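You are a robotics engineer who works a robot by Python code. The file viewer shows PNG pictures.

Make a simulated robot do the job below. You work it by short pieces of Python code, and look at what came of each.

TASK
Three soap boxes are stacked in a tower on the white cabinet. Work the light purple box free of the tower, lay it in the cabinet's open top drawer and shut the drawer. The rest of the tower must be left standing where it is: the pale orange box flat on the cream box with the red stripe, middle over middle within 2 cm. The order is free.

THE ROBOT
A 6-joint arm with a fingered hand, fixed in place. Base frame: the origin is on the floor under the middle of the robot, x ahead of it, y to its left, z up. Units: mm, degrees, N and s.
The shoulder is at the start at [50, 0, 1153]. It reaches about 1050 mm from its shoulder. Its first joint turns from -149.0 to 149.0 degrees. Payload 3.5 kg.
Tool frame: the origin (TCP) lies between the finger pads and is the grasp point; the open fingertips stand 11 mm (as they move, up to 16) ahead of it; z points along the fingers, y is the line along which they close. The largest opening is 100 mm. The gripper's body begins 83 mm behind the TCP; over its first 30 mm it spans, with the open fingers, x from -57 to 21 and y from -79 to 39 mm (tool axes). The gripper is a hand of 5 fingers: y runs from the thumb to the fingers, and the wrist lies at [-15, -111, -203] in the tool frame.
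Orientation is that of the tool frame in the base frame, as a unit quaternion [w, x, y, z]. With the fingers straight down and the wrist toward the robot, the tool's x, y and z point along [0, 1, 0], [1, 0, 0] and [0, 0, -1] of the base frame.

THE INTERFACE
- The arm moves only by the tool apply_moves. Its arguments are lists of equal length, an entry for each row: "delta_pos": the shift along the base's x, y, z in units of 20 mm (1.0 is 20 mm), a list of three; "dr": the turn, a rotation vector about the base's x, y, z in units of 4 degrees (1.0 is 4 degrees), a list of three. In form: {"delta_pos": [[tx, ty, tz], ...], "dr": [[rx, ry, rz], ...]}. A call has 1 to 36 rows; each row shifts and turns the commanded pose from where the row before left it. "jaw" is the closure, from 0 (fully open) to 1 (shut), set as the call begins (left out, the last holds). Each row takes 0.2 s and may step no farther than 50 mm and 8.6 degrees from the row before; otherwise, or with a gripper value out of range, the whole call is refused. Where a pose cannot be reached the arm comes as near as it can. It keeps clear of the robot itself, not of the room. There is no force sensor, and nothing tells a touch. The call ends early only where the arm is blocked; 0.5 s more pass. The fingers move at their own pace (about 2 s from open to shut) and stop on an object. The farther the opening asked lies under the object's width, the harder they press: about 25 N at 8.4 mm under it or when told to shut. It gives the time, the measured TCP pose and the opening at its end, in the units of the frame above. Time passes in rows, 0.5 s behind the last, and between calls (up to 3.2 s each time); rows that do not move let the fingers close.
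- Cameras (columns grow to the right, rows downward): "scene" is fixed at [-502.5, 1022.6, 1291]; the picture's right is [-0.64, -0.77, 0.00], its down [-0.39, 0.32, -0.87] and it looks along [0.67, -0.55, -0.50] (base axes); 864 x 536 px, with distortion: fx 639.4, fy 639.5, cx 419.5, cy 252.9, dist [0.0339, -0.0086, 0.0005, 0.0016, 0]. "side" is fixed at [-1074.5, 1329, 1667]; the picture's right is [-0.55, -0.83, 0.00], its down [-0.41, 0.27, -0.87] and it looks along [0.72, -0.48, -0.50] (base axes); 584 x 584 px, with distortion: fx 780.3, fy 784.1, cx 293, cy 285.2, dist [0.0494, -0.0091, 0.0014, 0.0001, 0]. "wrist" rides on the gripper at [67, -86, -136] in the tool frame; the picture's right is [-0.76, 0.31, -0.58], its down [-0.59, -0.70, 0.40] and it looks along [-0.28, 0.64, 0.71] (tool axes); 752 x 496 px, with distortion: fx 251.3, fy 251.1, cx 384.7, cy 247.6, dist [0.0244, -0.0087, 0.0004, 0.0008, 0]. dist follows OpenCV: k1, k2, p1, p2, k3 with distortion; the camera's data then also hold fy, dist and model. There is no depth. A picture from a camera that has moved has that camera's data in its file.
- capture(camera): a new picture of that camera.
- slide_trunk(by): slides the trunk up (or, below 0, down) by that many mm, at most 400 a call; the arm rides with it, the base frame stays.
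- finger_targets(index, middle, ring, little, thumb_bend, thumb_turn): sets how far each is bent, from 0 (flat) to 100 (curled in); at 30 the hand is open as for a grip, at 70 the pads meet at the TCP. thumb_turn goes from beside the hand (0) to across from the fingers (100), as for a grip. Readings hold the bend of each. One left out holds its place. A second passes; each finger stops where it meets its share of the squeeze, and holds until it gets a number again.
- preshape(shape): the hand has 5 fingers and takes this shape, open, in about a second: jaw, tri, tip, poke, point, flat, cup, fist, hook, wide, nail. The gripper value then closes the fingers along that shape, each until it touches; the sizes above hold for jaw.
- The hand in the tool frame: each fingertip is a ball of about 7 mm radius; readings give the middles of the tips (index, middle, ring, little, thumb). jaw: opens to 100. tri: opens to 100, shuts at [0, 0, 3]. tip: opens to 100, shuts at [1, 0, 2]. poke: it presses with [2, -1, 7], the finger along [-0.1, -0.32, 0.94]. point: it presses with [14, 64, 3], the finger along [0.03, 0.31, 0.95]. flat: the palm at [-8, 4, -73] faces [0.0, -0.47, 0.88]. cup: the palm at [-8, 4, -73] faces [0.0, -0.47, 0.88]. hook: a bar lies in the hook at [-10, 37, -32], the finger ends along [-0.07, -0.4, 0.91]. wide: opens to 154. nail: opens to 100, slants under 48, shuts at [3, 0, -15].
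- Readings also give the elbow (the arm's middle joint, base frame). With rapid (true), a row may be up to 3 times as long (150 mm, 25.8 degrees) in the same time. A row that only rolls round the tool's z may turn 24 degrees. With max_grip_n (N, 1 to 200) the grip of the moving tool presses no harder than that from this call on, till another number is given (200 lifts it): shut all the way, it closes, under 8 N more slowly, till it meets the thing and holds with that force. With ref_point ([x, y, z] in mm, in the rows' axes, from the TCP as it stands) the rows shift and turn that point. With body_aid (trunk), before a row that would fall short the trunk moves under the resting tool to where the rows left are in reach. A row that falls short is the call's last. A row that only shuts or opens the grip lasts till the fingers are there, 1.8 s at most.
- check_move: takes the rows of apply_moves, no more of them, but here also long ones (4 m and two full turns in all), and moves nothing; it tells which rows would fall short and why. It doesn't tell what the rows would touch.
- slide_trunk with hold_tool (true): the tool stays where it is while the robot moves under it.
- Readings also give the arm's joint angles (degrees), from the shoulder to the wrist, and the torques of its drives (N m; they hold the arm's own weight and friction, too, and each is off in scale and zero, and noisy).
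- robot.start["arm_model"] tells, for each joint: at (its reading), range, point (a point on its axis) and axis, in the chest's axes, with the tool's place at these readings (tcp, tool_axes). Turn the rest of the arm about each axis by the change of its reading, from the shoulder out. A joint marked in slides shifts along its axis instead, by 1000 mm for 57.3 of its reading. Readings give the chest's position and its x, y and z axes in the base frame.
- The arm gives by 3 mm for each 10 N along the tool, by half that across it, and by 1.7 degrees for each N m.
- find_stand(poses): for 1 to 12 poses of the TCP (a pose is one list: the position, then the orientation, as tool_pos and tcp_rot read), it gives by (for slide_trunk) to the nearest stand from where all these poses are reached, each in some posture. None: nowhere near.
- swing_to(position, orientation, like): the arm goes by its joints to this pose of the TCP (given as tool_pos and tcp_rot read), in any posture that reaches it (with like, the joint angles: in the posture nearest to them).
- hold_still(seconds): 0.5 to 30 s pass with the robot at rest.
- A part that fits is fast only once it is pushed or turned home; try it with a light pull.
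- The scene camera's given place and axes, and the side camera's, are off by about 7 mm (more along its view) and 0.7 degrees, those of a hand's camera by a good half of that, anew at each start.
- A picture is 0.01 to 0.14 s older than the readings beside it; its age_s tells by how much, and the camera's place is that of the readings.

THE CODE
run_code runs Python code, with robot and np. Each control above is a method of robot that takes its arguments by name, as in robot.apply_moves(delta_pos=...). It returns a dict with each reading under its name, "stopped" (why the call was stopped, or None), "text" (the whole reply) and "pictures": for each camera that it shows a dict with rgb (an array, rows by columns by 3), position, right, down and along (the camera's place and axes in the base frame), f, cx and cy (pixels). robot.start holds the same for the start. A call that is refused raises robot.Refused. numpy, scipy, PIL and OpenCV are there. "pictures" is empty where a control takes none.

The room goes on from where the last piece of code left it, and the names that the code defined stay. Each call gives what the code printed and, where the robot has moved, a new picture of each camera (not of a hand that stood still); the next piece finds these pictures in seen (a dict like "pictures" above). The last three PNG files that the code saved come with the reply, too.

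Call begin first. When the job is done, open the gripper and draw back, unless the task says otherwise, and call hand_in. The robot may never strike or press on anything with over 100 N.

Request:
begin()

```text
The code runs in /workdir/runs/start0.
t: 0.0
tool_pos: [-180.6, 473.8, 996.9]
tcp_rot: [0.001, 0.707, 0.707, 0.0]
width: 100.0
shape: jaw
bend: [30.0, 30.0, 30.0, 30.0, 30.0, 98.0]
fingertips: [[6.0, 54.6, -0.1], [-11.1, 56.6, 4.0], [-27.7, 56.9, -0.6], [-44.1, 52.8, -21.5], [-0.4, -58.2, 3.3]]
joint angles: [-126.7, 94.8, 0.0, 5.3, -32.2, -115.1, 118.0]
joint torques: [0.38, 18.05, 0.59, 1.88, -0.5, -0.16, 0.08]
elbow: [-230.5, 378.0, 1193.9]
trunk travel left (down, up): [-648.0, 62.0]
chest position: [-1.7, 2.6, 1152.1]
chest axes: [[1.0, -0.0004, 0.0013], [0.0004, 1.0, -0.0018], [-0.0013, 0.0018, 1.0]]
at 0 s; pictures: scene, wrist, side
```

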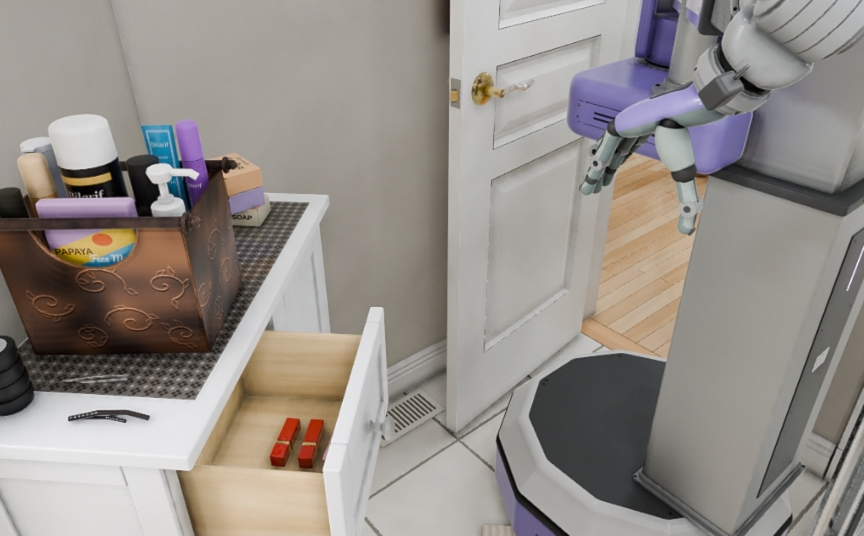

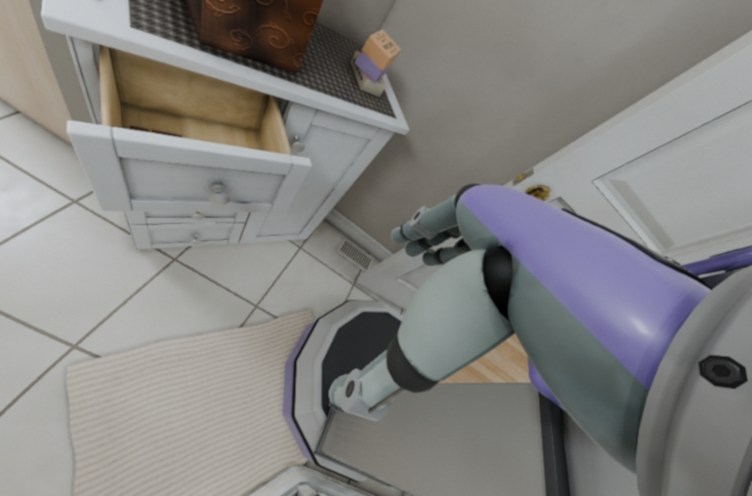

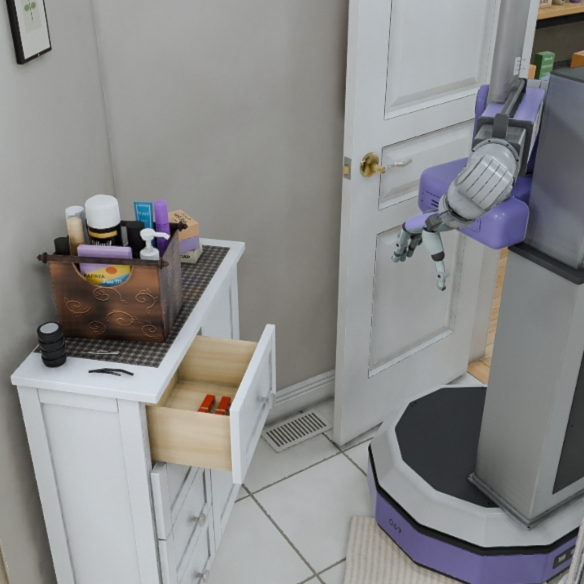

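```python
import numpy as np, cv2, json
from PIL import Image
s=robot.start
for k,v in s.items():
    if k!='pictures': print(k, v)
for c,p in s['pictures'].items():
    print(c,{k:(v if k!='rgb' else v.shape) for k,v in p.items()})
def crop(p,box,sc,name):
    im=Image.fromarray(p['rgb']).crop(box)
    im=im.resize((im.width*sc,im.height*sc),Image.BICUBIC); im.save(name)
P=s['pictures']
crop(P['scene'],(190,130,340,250),7,'a.png')
crop(P['wrist'],(320,10,420,110),8,'b.png')
crop(P['side'],(150,190,260,280),8,'c.png')
```

```text
stopped None
text t: 0.0
tool_pos: [-180.6, 473.8, 996.9]
tcp_rot: [0.001, 0.707, 0.707, 0.0]
width: 100.0
shape: jaw
bend: [30.0, 30.0, 30.0, 30.0, 30.0, 98.0]
fingertips: [[6.0, 54.6, -0.1], [-11.1, 56.6, 4.0], [-27.7, 56.9, -0.6], [-44.1, 52.8, -21.5], [-0.4, -58.2, 3.3]]
joint angles: [-126.7, 94.8, 0.0, 5.3, -32.2, -115.1, 118.0]
joint torques: [0.38, 18.05, 0.59, 1.88, -0.5, -0.16, 0.08]
elbow: [-230.5, 378.0, 1193.9]
trunk travel left (down, up): [-648.0, 62.0]
chest position: [-1.7, 2.6, 1152.1]
chest axes: [[1.0, -0.0004, 0.0013], [0.0004, 1.0, -0.0018], [-0.0013, 0.0018, 1.0]]
t 0.0
tool_pos [-180.6, 473.8, 996.9]
tcp_rot [0.001, 0.707, 0.707, 0.0]
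width 100.0
shape jaw
bend [30.0, 30.0, 30.0, 30.0, 30.0, 98.0]
fingertips [[6.0, 54.6, -0.1], [-11.1, 56.6, 4.0], [-27.7, 56.9, -0.6], [-44.1, 52.8, -21.5], [-0.4, -58.2, 3.3]]
joint angles [-126.7, 94.8, 0.0, 5.3, -32.2, -115.1, 118.0]
joint torques [0.38, 18.05, 0.59, 1.88, -0.5, -0.16, 0.08]
elbow [-230.5, 378.0, 1193.9]
trunk travel left (down, up) [-648.0, 62.0]
chest position [-1.7, 2.6, 1152.1]
chest axes [[1.0, -0.0004, 0.0013], [0.0004, 1.0, -0.0018], [-0.0013, 0.0018, 1.0]]
arm_model {'at': [-126.67, 94.79, 0.0, 5.26, -32.22, -115.11, 118.04], 'range': [[-147.0, 147.0], [38.0, 138.0], [0.0, 0.0], [0.0, 19.0], [-164.0, 164.0], [-115.0, 115.0], [-172.0, 172.0]], 'point': [[51.4, -1.8, -129.8], [51.5, -2.1, 0.2], [-162.6, 285.6, 31.1], [-229.2, 375.0, 40.7], [-229.2, 375.0, 40.7], [-288.6, 454.9, 49.3], [-249.6, 455.0, -2.7]], 'axis': [[-0.0013, 0.0018, -1.0], [0.8021, 0.5972, 0.0], [0.0, 0.0, 0.0], [-0.595, 0.7992, 0.0858], [-0.595, 0.7992, 0.0858], [0.7059, 0.4685, 0.5312], [0.6005, 0.0019, -0.7996]], 'slides': [False, False, False, True, False, False, False], 'tcp': [-177.8, 470.4, -153.8], 'tool_axes': [[0.0003, 1.0, 0.0026], [1.0, -0.0003, -0.0016], [-0.0016, 0.0026, -1.0]]}
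scene {'position': array([-502.5, 1022.6, 1291. ]), 'right': array([-0.6364, -0.7714,  0.    ]), 'down': array([-0.3856,  0.3181, -0.8661]), 'along': array([ 0.6681, -0.5511, -0.4999]), 'f': 639.4, 'cx': 419.5, 'cy': 252.9, 'fy': 639.5, 'dist': array([ 0.0339, -0.0086,  0.0005,  0.0016,  0.    ]), 'model': 'radial', 'age_s': 0.106, 'rgb': (536, 864, 3)}
wrist {'position': array([-267.2,  540.8, 1131.6]), 'right': array([ 0.3075, -0.7559,  0.5779]), 'down': array([-0.7019, -0.5903, -0.3985]), 'along': array([ 0.6424, -0.2831, -0.7121]), 'f': 251.3, 'cx': 384.7, 'cy': 247.6, 'fy': 251.1, 'dist': array([ 0.0244, -0.0087,  0.0004,  0.0008,  0.    ]), 'model': 'radial', 'age_s': 0.127, 'rgb': (496, 752, 3)}
side {'position': array([-1074.5,  1329. ,  1667. ]), 'right': array([-0.5521, -0.8338,  0.    ]), 'down': array([-0.4142,  0.2743, -0.8679]), 'along': array([ 0.7236, -0.4792, -0.4967]), 'f': 780.3, 'cx': 293.0, 'cy': 285.2, 'fy': 784.1, 'dist': array([ 0.0494, -0.0091,  0.0014,  0.0001,  0.    ]), 'model': 'radial', 'age_s': 0.114, 'rgb': (584, 584, 3)}
at 0 s; pictures: a.png, b.png, c.png
```

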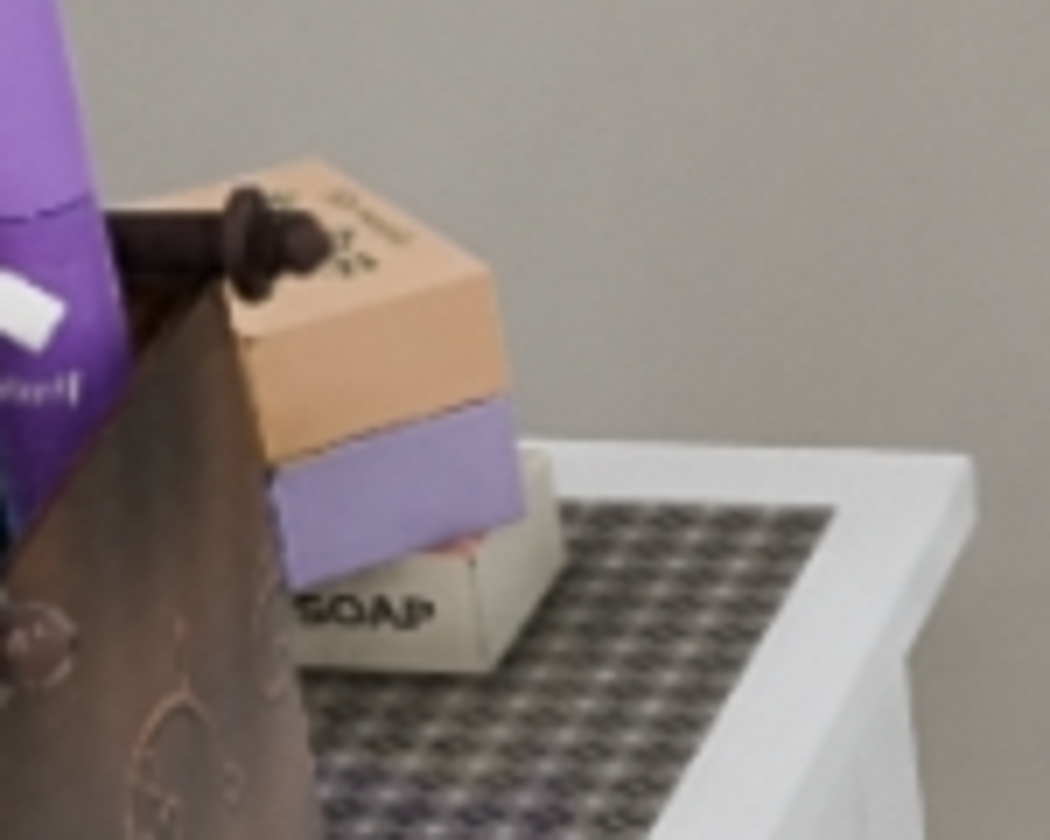

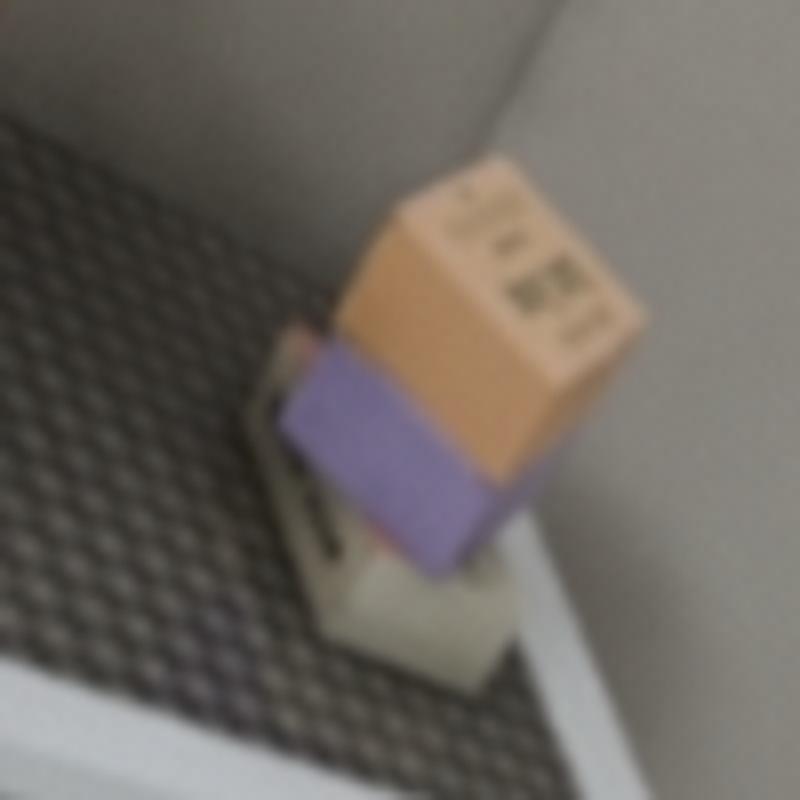

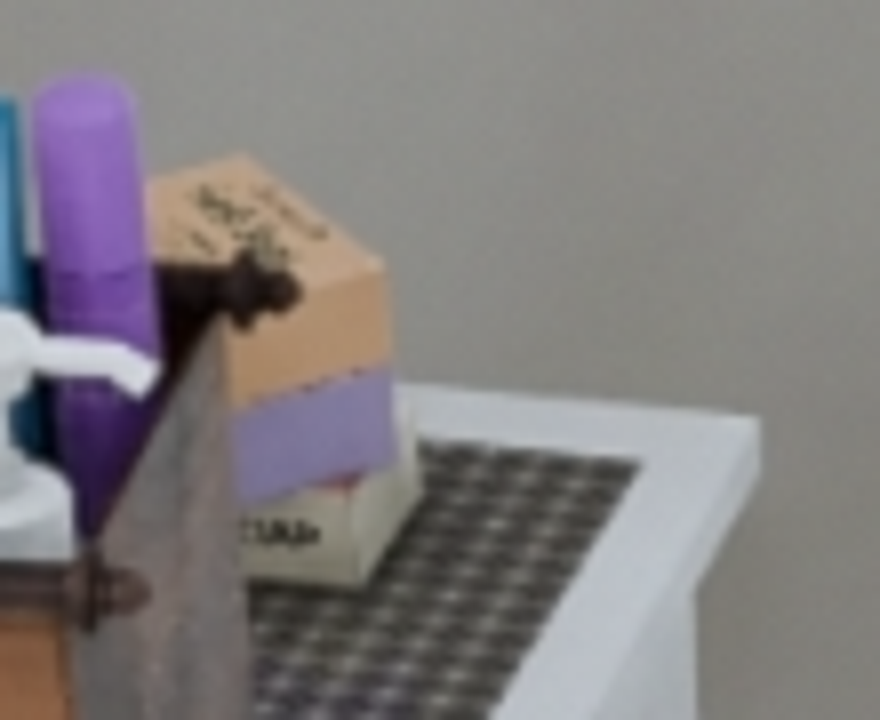

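```python
from scipy.spatial.transform import Rotation as Rot
from scipy.optimize import least_squares
np.set_printoptions(precision=1,suppress=True,linewidth=150)
def Kd(p): return np.array([[p['f'],0,p['cx']],[0,p.get('fy',p['f']),p['cy']],[0,0,1]]), np.array(p['dist'],float)
def Rc(p): return np.array([p['right'],p['down'],p['along']],float)
def ray(p,uv):
    K,d=Kd(p); n=cv2.undistortPoints(np.array([[uv]],float),K,d)[0,0]
    v=Rc(p).T@np.array([n[0],n[1],1.]); return np.array(p['position'],float), v/np.linalg.norm(v)
def proj(p,X):
    K,d=Kd(p); X=np.atleast_2d(np.array(X,float)); c=(X-p['position'])@Rc(p).T
    uv,_=cv2.projectPoints(c,np.zeros(3),np.zeros(3),K,d); return uv[:,0]
def onz(p,uv,z):
    o,v=ray(p,uv); return o+v*(z-o[2])/v[2]
def tri(*obs):
    A=np.zeros((3,3));b=np.zeros(3);rs=[]
    for p,uv in obs:
        o,v=ray(p,uv); M=np.eye(3)-np.outer(v,v); A+=M;b+=M@o;rs.append((o,M))
    X=np.linalg.solve(A,b); return X,[round(float(np.linalg.norm(M@(X-o))),1) for o,M in rs]
S0,W0,D0=P['scene'],P['wrist'],P['side']
def a(x,y): return (190+x/7-.5,130+y/7-.5)
def b(x,y): return (320+x/8-.5,10+y/8-.5)
def c(x,y): return (150+x/8-.5,190+y/8-.5)
print('cab far front corner',tri((S0,a(972,457)),(W0,(409,128)),(D0,c(760,418))))
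print('cab near front corner',tri((S0,(192,459)),(W0,(41,12)),(D0,(157,396))))
print('drawer front top far',tri((S0,(383,308)),(W0,(311,162)),(D0,(275,325))))
print('drawer front top near',tri((S0,(340,473)),(W0,(67,130)),(D0,(239,419))))
print('knob',tri((S0,(386,428)),(W0,(218,196)),(D0,(271,399))))
print('orange top A',tri((S0,a(490,268)),(W0,b(648,318)),(D0,c(387,265))))
print('orange top B',tri((S0,a(245,338)),(W0,b(555,388))))
print('orange top C',tri((S0,a(315,158)),(W0,b(500,152)),(D0,c(243,153))))
print('cream bottom',tri((S0,a(492,672)),(W0,b(322,635)),(D0,c(362,587))))
print('cream bottom2',tri((S0,a(568,552)),(W0,b(476,695)),(D0,c(422,490))))
for n,p in P.items():
    Image.fromarray(p['rgb']).resize((p['rgb'].shape[1]*2,p['rgb'].shape[0]*2),Image.BICUBIC).save(n+'2.png')
```

```text
cab far front corner (array([400.7, 490.6, 817.3]), [5.1, 3.1, 2.5])
cab near front corner (array([-16.9, 915.2, 806. ]), [4.9, 2.8, 2.8])
drawer front top far (array([ 88.7, 603.2, 789.5]), [3.7, 4.8, 1.7])
drawer front top near (array([-105.5,  803.4,  773.6]), [5.4, 5.7, 7.7])
knob (array([-21. , 682.8, 700.6]), [2.9, 2.1, 0.9])
orange top A (array([387.2, 617.4, 915. ]), [12.7, 19.0, 6.7])
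orange top B (array([487.7, 636.4, 863.5]), [6.9, 6.9])
orange top C (array([383.2, 660.2, 942.7]), [5.8, 7.4, 11.4])
cream bottom (array([372.9, 639.2, 814.9]), [4.2, 0.9, 3.4])
cream bottom2 (array([415.4, 597. , 816. ]), [4.0, 0.6, 3.5])
at 0 s; pictures: scene2.png, wrist2.png, side2.png
```

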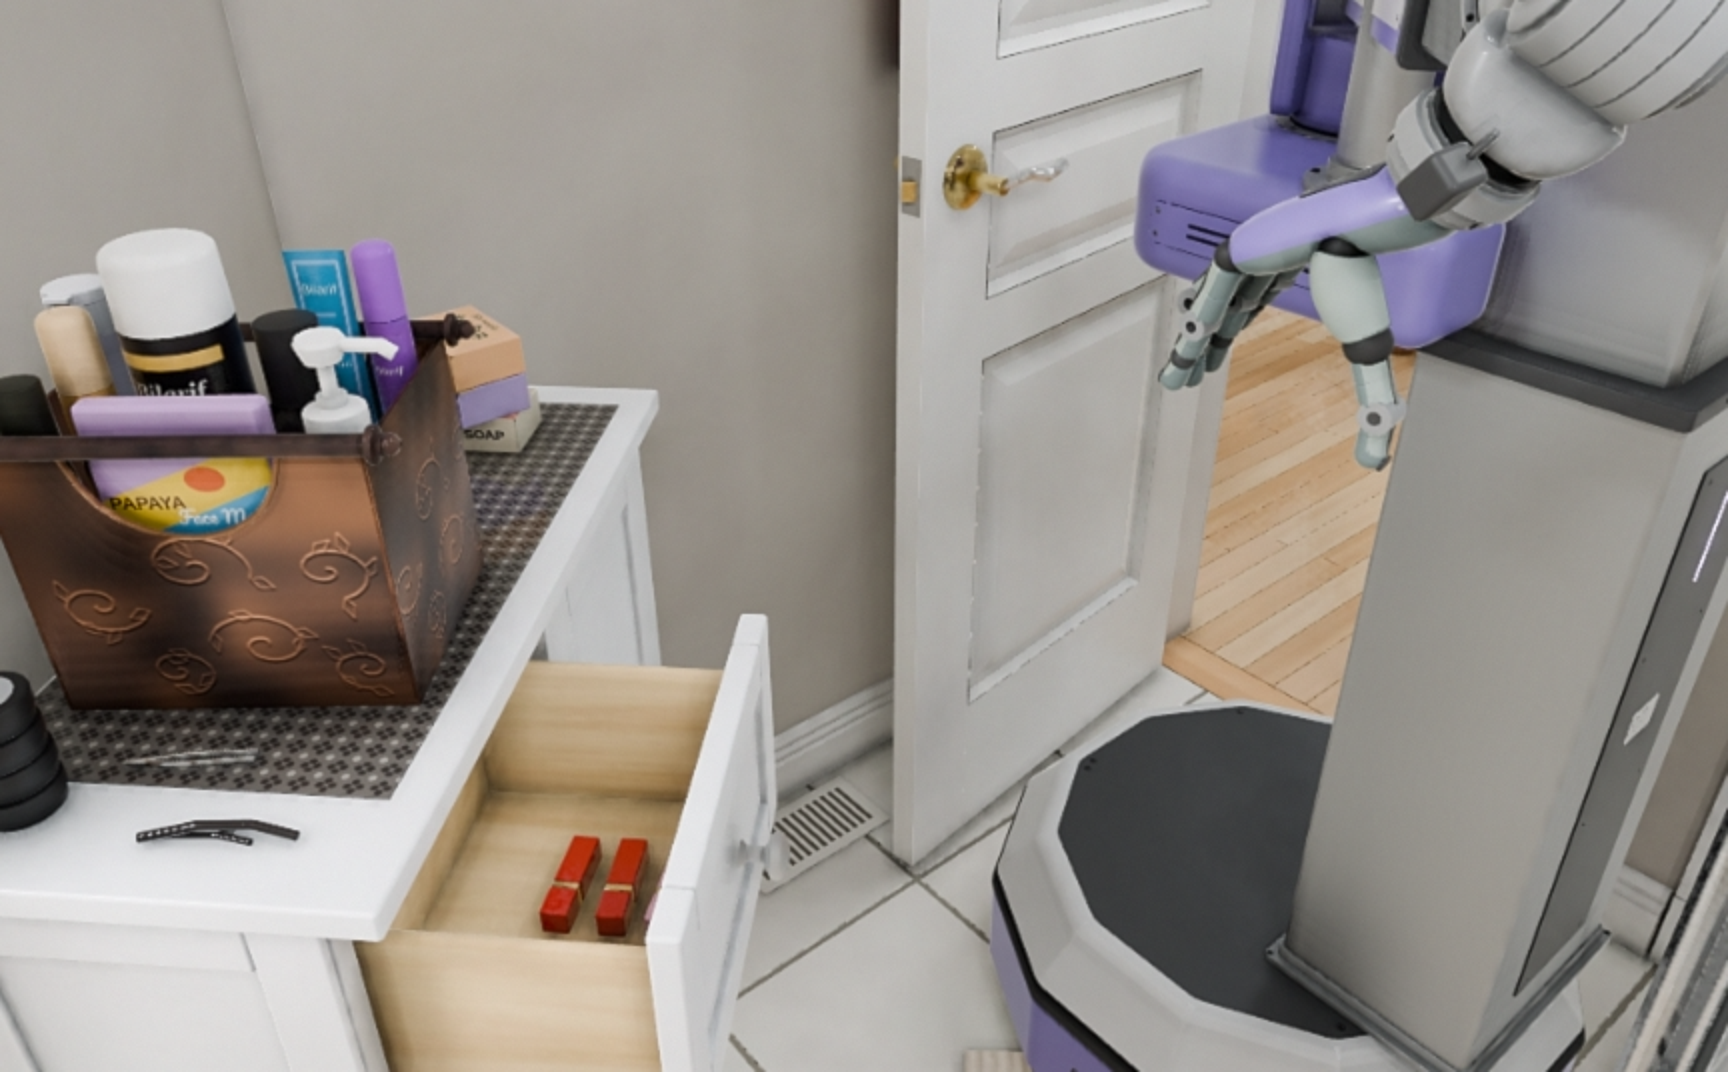

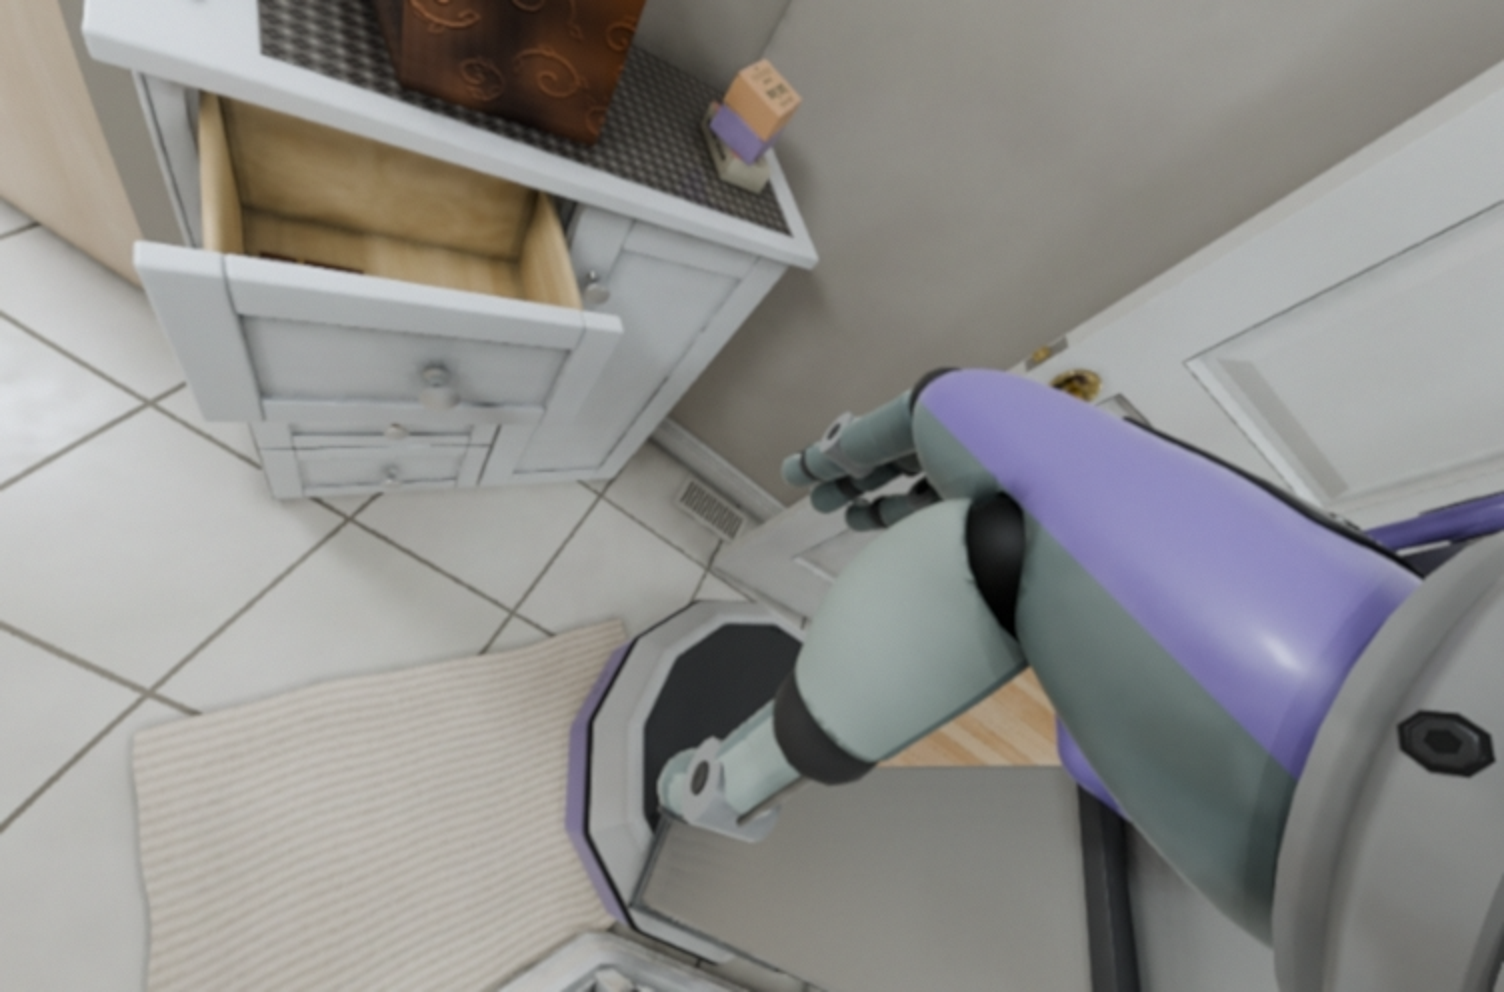

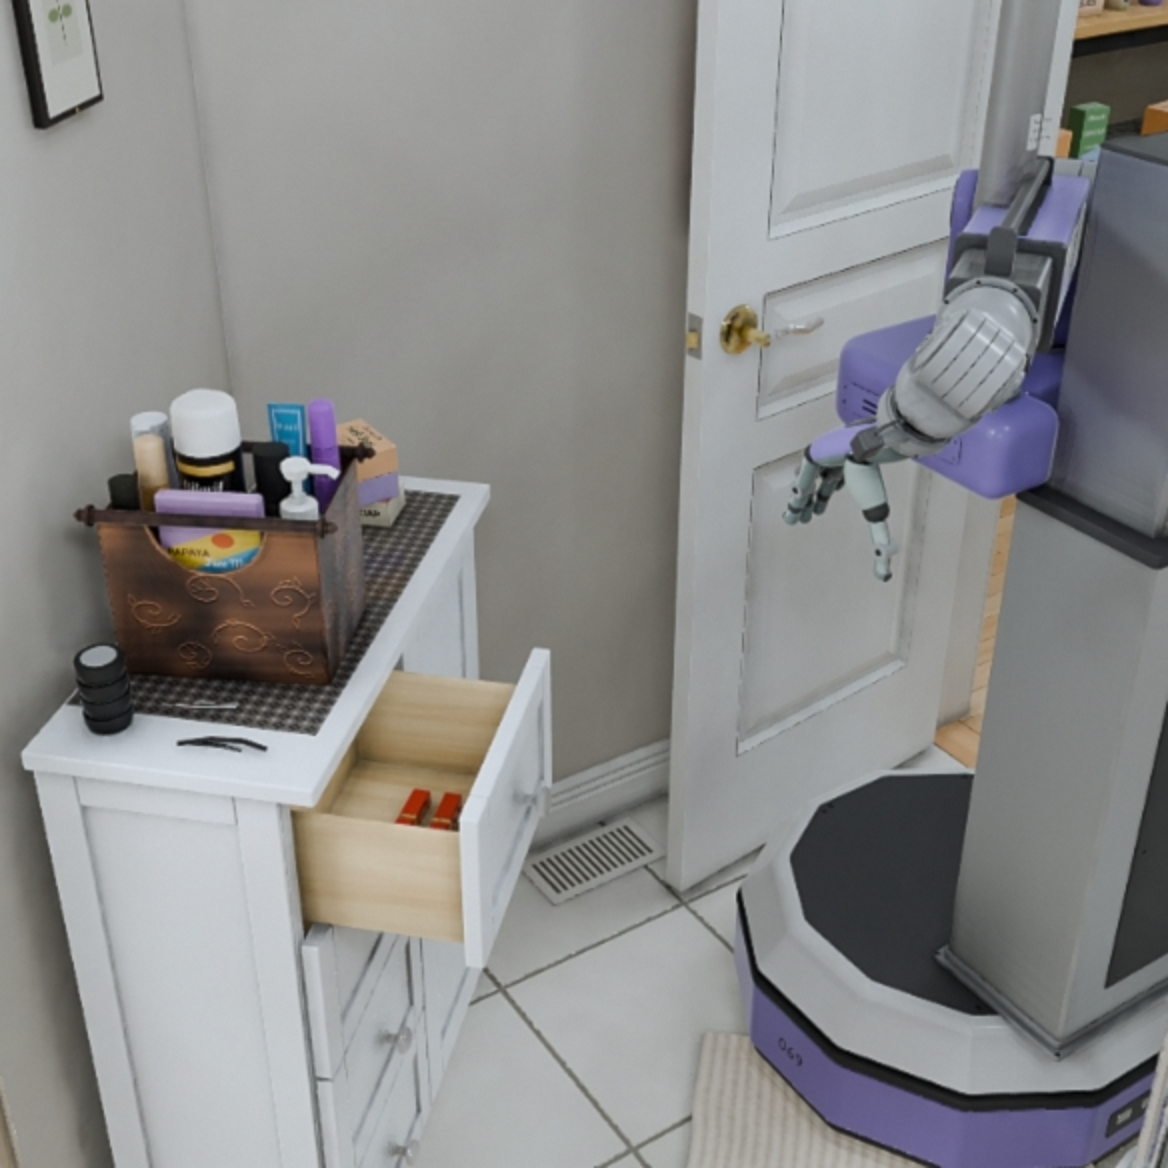

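```python
h=lambda x,y:(x/2-.25,y/2-.25)
print('door bottom corner',onz(S0,h(912,868),10),onz(D0,h(682,892),10),onz(W0,h(712,570),10))
print('latch',tri((S0,h(908,190)),(W0,h(1043,355)),(D0,h(693,338))))
print('rose',tri((S0,h(965,178)),(W0,h(1077,385)),(D0,h(738,330))))
print('door hinge bottom',onz(S0,h(1165,665),10),onz(D0,h(935,760),10))
print('baseboard',onz(S0,h(780,795),0),onz(S0,h(890,740),0),onz(D0,h(550,845),0),onz(D0,h(668,795),0), onz(W0,h(650,440),0))
print('basket bottom near front',tri((S0,h(418,703)),(W0,h(403,87)),(D0,h(330,685))))
print('basket bottom far front',tri((S0,h(482,572)),(W0,h(592,143)),(D0,h(365,605))))
print('basket finial far',tri((S0,h(470,328)),(D0,h(372,452))))
print('cab back near corner',onz(D0,h(22,752),812))
# cabinet frame
O=np.array([-17.,915,0]); U=np.array([418.,-424,0]);U/=np.linalg.norm(U); V=np.array([-U[1],U[0],0]); Z=np.array([0,0,1.])
def cab(X): X=np.array(X,float)-O; return np.array([X@U,X@V,X[2]])
def base(u,v,z): return O+u*U+v*V+z*Z
print(U,V)
for n,X in dict(cream1=[373,639,815],cream2=[415,597,816],dr1=[88.7,603,789],dr2=[-105,803,774],knob=[-21,683,700],sh=[50,0,1153]).items(): print(n,cab(X))
print(robot.check_move(delta_pos=[[0,0,2]],dr=[[0,0,0]])['text'])
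```

```text
door bottom corner [398.9 153.2  10. ] [414.1 163.2  10. ] [406.7 161.4  10. ]
latch (array([407.1, 186.4, 936.2]), [1.9, 0.8, 1.7])
rose (array([373.6, 141.6, 948.9]), [3.7, 2.9, 1.2])
door hinge bottom [ 466.5 -470.3   10. ] [ 444.9 -413.2   10. ]
baseboard [632.1 198.7   0. ] [621.3  -4.5   0. ] [634.2 269.5   0. ] [633.4  29.9   0. ] [641.4 488.1   0. ]
basket bottom near front (array([124.9, 833.8, 808.8]), [2.7, 0.5, 2.2])
basket bottom far front (array([242.3, 737.4, 808.4]), [6.9, 4.7, 2.5])
basket finial far (array([291.9, 695.2, 958.2]), [0.2, 0.2])
cab back near corner [ 179.9 1116.3  812. ]
[ 0.7 -0.7  0. ] [0.7 0.7 0. ]
cream1 [470.3  84.  815. ]
cream2 [529.7  84.4 816. ]
dr1 [ 296.4 -143.8  789. ]
dr2 [  18.  -141.3  774. ]
knob [ 162.4 -165.7  700. ]
sh [ 698.6 -594.7 1153. ]
would fall short: row 1 (row 1: joint 5 at its end (1 is at the shoulder); short by 32.0 mm and 1.0 degrees; the last pose is in reach with the trunk moved by 50.0 mm; with body_aid the robot looks for a place from which the rows are in reach)
fingertips at the last pose, as now bent (base frame): [[-124.0, 479.0, 1038.0], [-122.0, 462.0, 1034.0], [-122.0, 445.0, 1038.0], [-126.0, 430.0, 1059.0], [-237.0, 473.0, 1035.0]]
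at 0 s; pictures: scene, wrist, side
```

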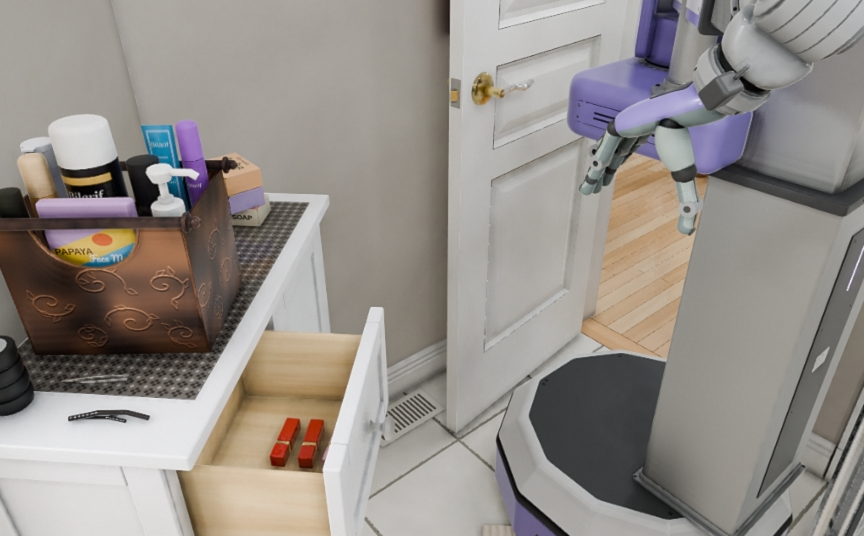

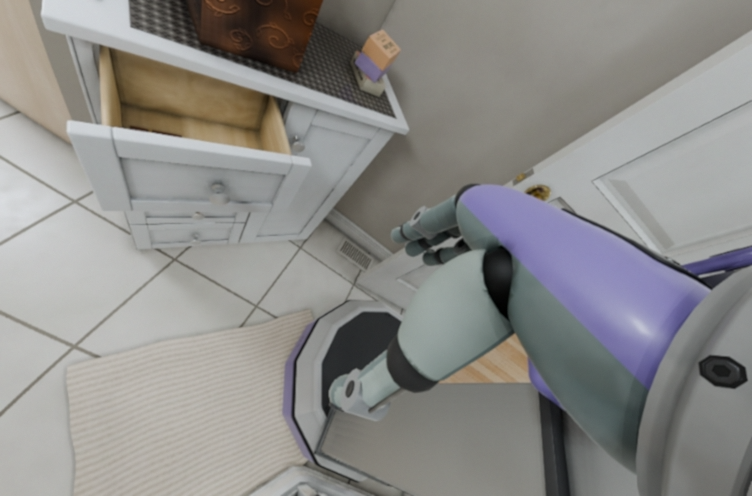

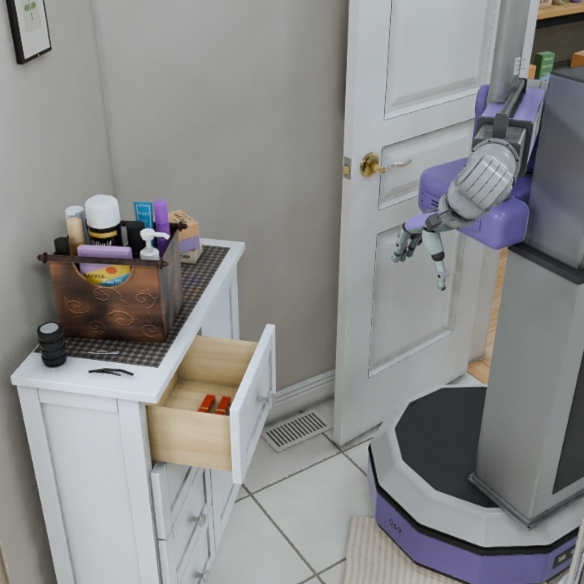

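```python
AM=s['arm_model']
def q2R(q): return Rot.from_quat([q[1],q[2],q[3],q[0]]).as_matrix()
def R2q(R): q=Rot.from_matrix(R).as_quat(); return [q[3],q[0],q[1],q[2]]
def Rdown(phi,pitch=0,roll=0):
    f=np.radians(phi); y=np.array([np.cos(f),np.sin(f),0]); z=np.array([0,0,-1.]); x=np.cross(y,z)
    R=np.array([x,y,z]).T
    # pitch>0: fingers point forward (toward +y tool); roll about tool y
    return R@Rot.from_euler('x',-pitch,degrees=True).as_matrix()@Rot.from_euler('y',roll,degrees=True).as_matrix()
last=s
def FK(q,chest=None):
    chest=np.array(last['chest position']) if chest is None else np.array(chest)
    CA=np.array(last['chest axes']).T
    R=np.eye(3);t=np.zeros(3);pts=[]
    for i in range(7):
        p=np.array(AM['point'][i]);ax=np.array(AM['axis'][i]);d=q[i]-AM['at'][i]
        pts.append(R@p+t)
        if np.linalg.norm(ax)<.5: continue
        ax=ax/np.linalg.norm(ax)
        if AM['slides'][i]: t=t+R@ax*d*1000/57.3
        else:
            Ri=Rot.from_rotvec(ax*np.radians(d)).as_matrix(); t=t+R@(p-Ri@p); R=R@Ri
    tcp=R@np.array(AM['tcp'])+t; TR=R@np.array(AM['tool_axes']).T
    return CA@tcp+chest, CA@TR, [CA@p+chest for p in pts]
def IK(pos,R,q0=None,chest=None):
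    q0=np.array(last['joint angles'] if q0 is None else q0,float); idx=[0,1,3,4,5,6]
    def f(x):
        q=q0.copy();q[idx]=x;p,TR,_=FK(q,chest)
        return np.r_[p-pos,300*Rot.from_matrix(TR@R.T).as_rotvec()]
    r=least_squares(f,q0[idx]); q=q0.copy();q[idx]=r.x; return q
def pose(): return np.array(last['tool_pos']),q2R(last['tcp_rot'])
def show(r=None):
    r=r or last
    print('t',r['t'],'pos',r['tool_pos'],'cab',cab(r['tool_pos']),'rot',r['tcp_rot'],'w',r['width'],'stopped',r['stopped'],'\n  q',r['joint angles'],'tq',r['joint torques'],'chest z',r['chest position'][2],'\n  bend',r['bend'],'tips',r['fingertips'])
def rows(p0,R0,p1,R1,step=30,astep=6):
    dp=np.array(p1,float)-p0; rv=np.degrees(Rot.from_matrix(R1@R0.T).as_rotvec())
    n=int(max(1,np.ceil(np.linalg.norm(dp)/step),np.ceil(np.linalg.norm(rv)/astep)))
    return [list(dp/n/20)]*n,[list(rv/n/4)]*n
def plan(way,step=30,astep=6):
    p,R=pose();DP=[];DR=[]
    for p1,R1 in way:
        R1=R if R1 is None else R1
        d,r=rows(p,R,p1,R1,step,astep);DP+=d;DR+=r;p,R=np.array(p1,float),R1
    return [[float(x) for x in d] for d in DP],[[float(x) for x in d] for d in DR]
def chk(way,step=30,astep=6):
    DP,DR=plan(way,step,astep); print(len(DP),'rows:',robot.check_move(delta_pos=DP[:36],dr=DR[:36])['text'])
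def go(way,step=30,astep=6,quiet=False,**kw):
    global last
    DP,DR=plan(way,step,astep)
    for i in range(0,len(DP),36):
        last=robot.apply_moves(delta_pos=DP[i:i+36],dr=DR[i:i+36],**kw)
        if last['stopped']: print('STOPPED',last['text']); break
    if not quiet: show()
    return last
print(FK(s['joint angles'])[0])
for p,R in [((-60,560,1020),Rdown(45)),((200,560,1020),Rdown(55)),((420,640,900),Rdown(45)),((420,640,900),Rdown(90)),((420,640,900),Rdown(0))]:
    print(p,IK(np.array(p),R))
chk([((-60,560,1000),Rdown(45))])
```

```text
[-179.9  473.2  997.3]
(-60, 560, 1020) [-110.7   98.     0.     1.6  -33.6  -82.3   65.6]
(200, 560, 1020) [-77.9  98.5   0.   -0.3 -15.  -64.5  25.2]
(420, 640, 900) [-61.2  85.5   0.    8.6 -12.6 -50.3  21.2]
(420, 640, 900) [-53.9  85.7   0.   10.1  25.  -57.  -44.5]
(420, 640, 900) [-67.5  85.8   0.   11.3 -35.5 -73.2  74.2]
8 rows: every row is in reach
fingertips at the last pose, as now bent (base frame): [[-24.0, 602.0, 1001.0], [-11.0, 592.0, 997.0], [1.0, 580.0, 1001.0], [9.0, 566.0, 1022.0], [-100.0, 518.0, 998.0]]
at 0 s; pictures: scene, wrist, side
```

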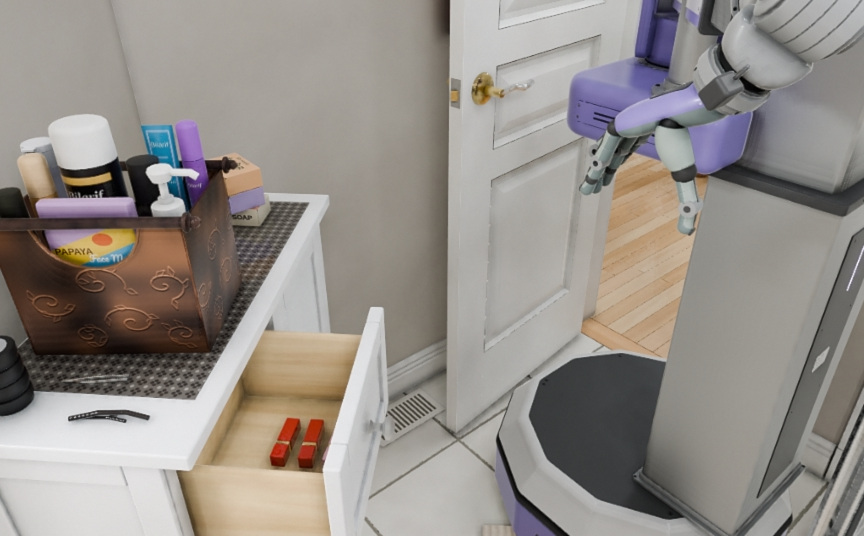

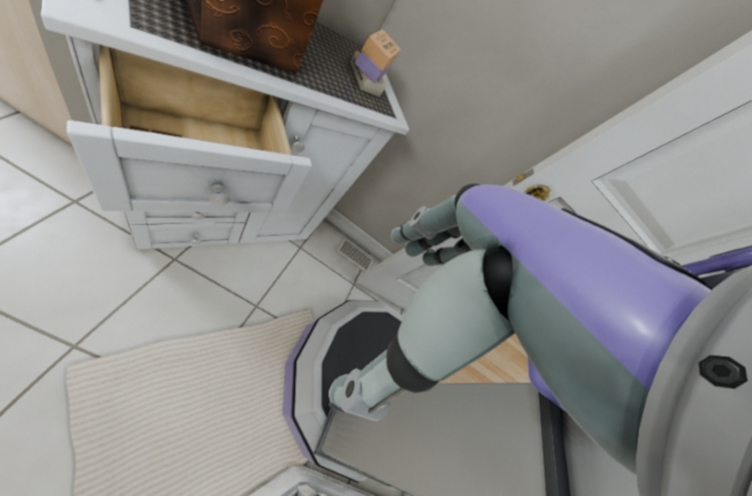

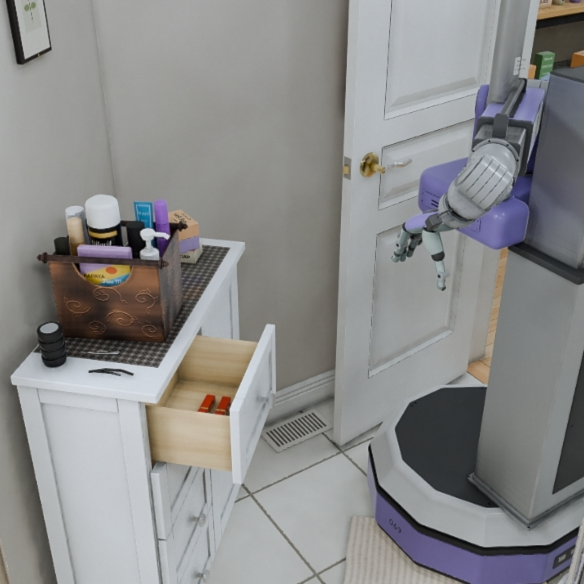

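```python
go([((-60,560,1000),Rdown(45)),((10,680,970),Rdown(45))])
```

```text
t 3.9 pos [11.8, 678.7, 970.1] cab [ 188.5 -145.4  970.1] rot [0.001, 0.382, 0.924, -0.001] w 100.0 stopped None 
  q [-100.2, 92.2, 0.0, 6.7, -31.3, -71.8, 59.7] tq [0.03, 20.94, 0.14, 0.2, -0.43, 0.37, 0.05] chest z 1153.7 
  bend [30.0, 30.0, 30.0, 30.0, 30.0, 98.0] tips [[6.0, 54.6, -0.1], [-11.1, 56.6, 4.0], [-27.7, 56.9, -0.6], [-44.1, 52.8, -21.5], [-0.4, -58.2, 3.3]]
at 4 s; pictures: scene, wrist, side
```

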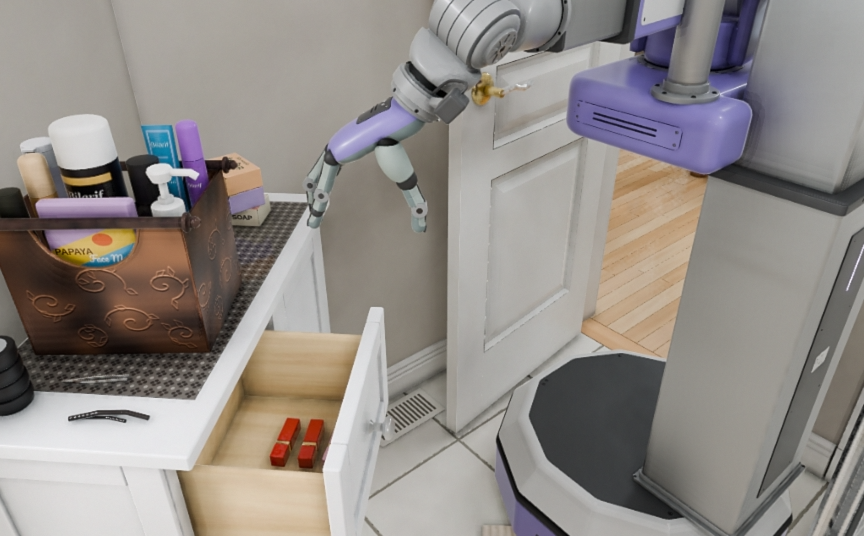

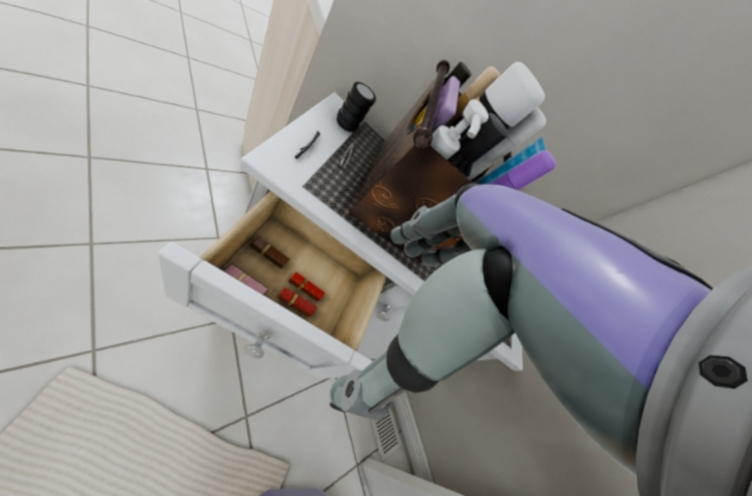

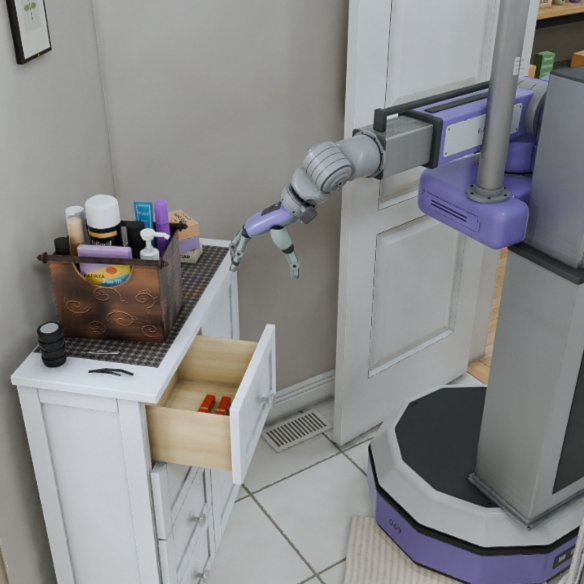

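```python
W1=seen['wrist'];S1=seen['scene'];D1=seen['side']
crop(W1,(150,130,410,400),4,'a.png')
chk([(base(240,-110,930),Rdown(45,-25))])
print(IK(base(240,-110,930),Rdown(45,-25)))
```

```text
5 rows: every row is in reach
fingertips at the last pose, as now bent (base frame): [[104.0, 707.0, 908.0], [116.0, 695.0, 903.0], [129.0, 684.0, 907.0], [144.0, 677.0, 927.0], [35.0, 629.0, 953.0]]
[-88.1  90.6   0.    9.5  -8.3 -81.9  43.6]
at 4 s; pictures: scene, wrist, side, a.png
```

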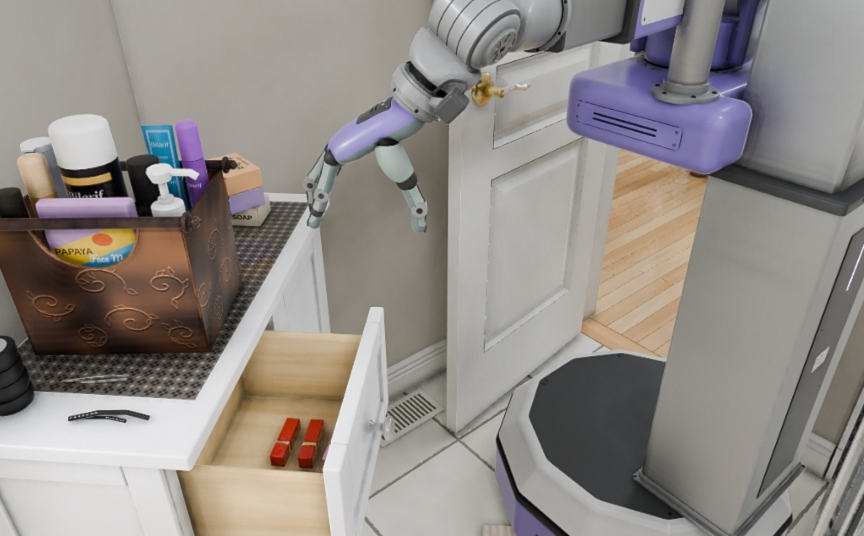

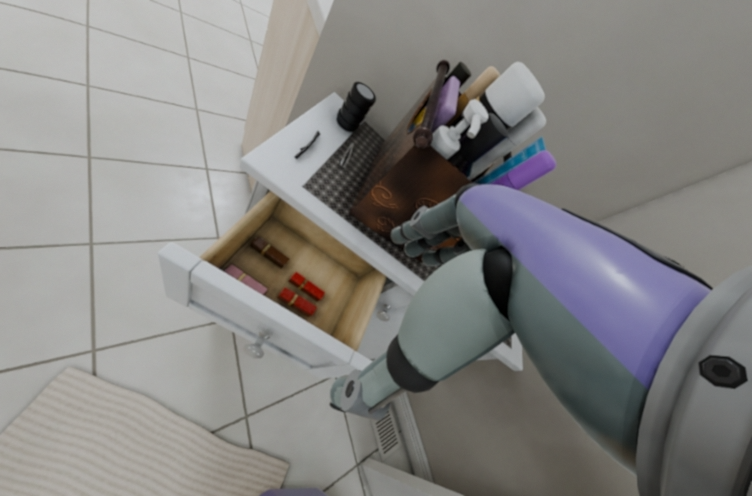

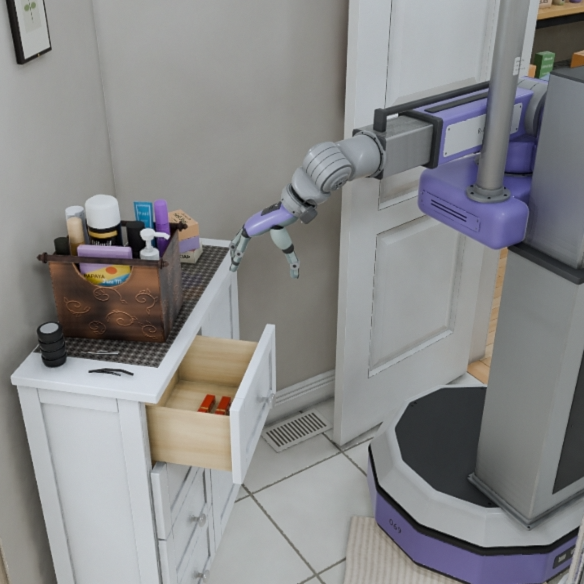

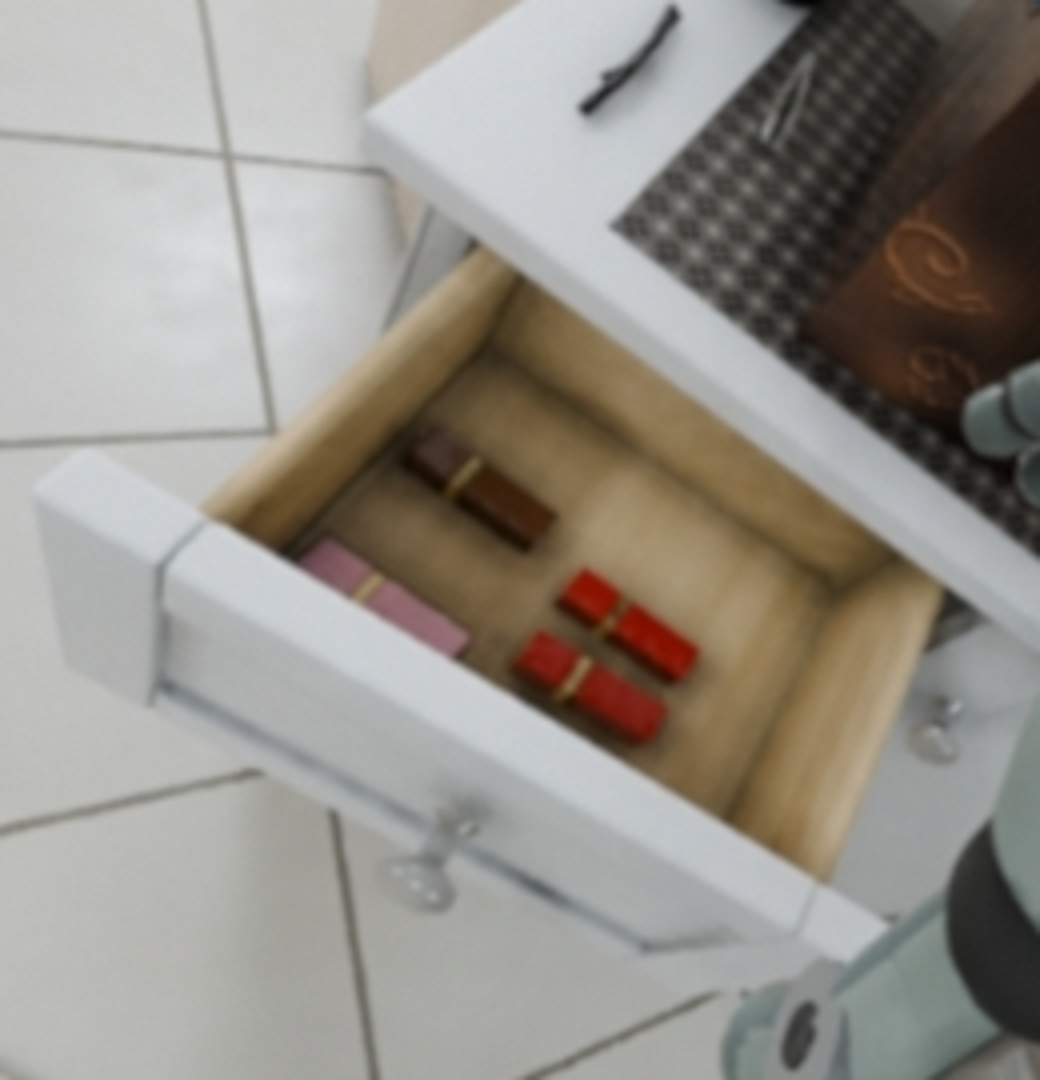

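```python
go([(base(235,-130,900),Rdown(45,-28))])
W2=robot.capture(camera='wrist')['pictures']['wrist']
print(cab(W2['position']))
crop(W2,(150,80,460,380),4,'a.png')
```

```text
t 5.3 pos [54.2, 656.3, 900.9] cab [ 234.2 -130.9  900.9] rot [-0.096, 0.37, 0.896, -0.224] w 100.0 stopped None 
  q [-88.6, 88.3, 0.0, 9.2, -5.8, -81.6, 44.1] tq [0.14, 20.99, 0.31, -1.3, -0.13, 0.23, 0.16] chest z 1153.7 
  bend [30.0, 30.0, 30.0, 30.0, 30.0, 98.0] tips [[6.0, 54.6, -0.1], [-11.1, 56.6, 4.0], [-27.7, 56.9, -0.6], [-44.1, 52.8, -21.5], [-0.4, -58.2, 3.3]]
[ 169.  -141.7 1062. ]
at 5 s; pictures: scene, wrist, side, a.png
```

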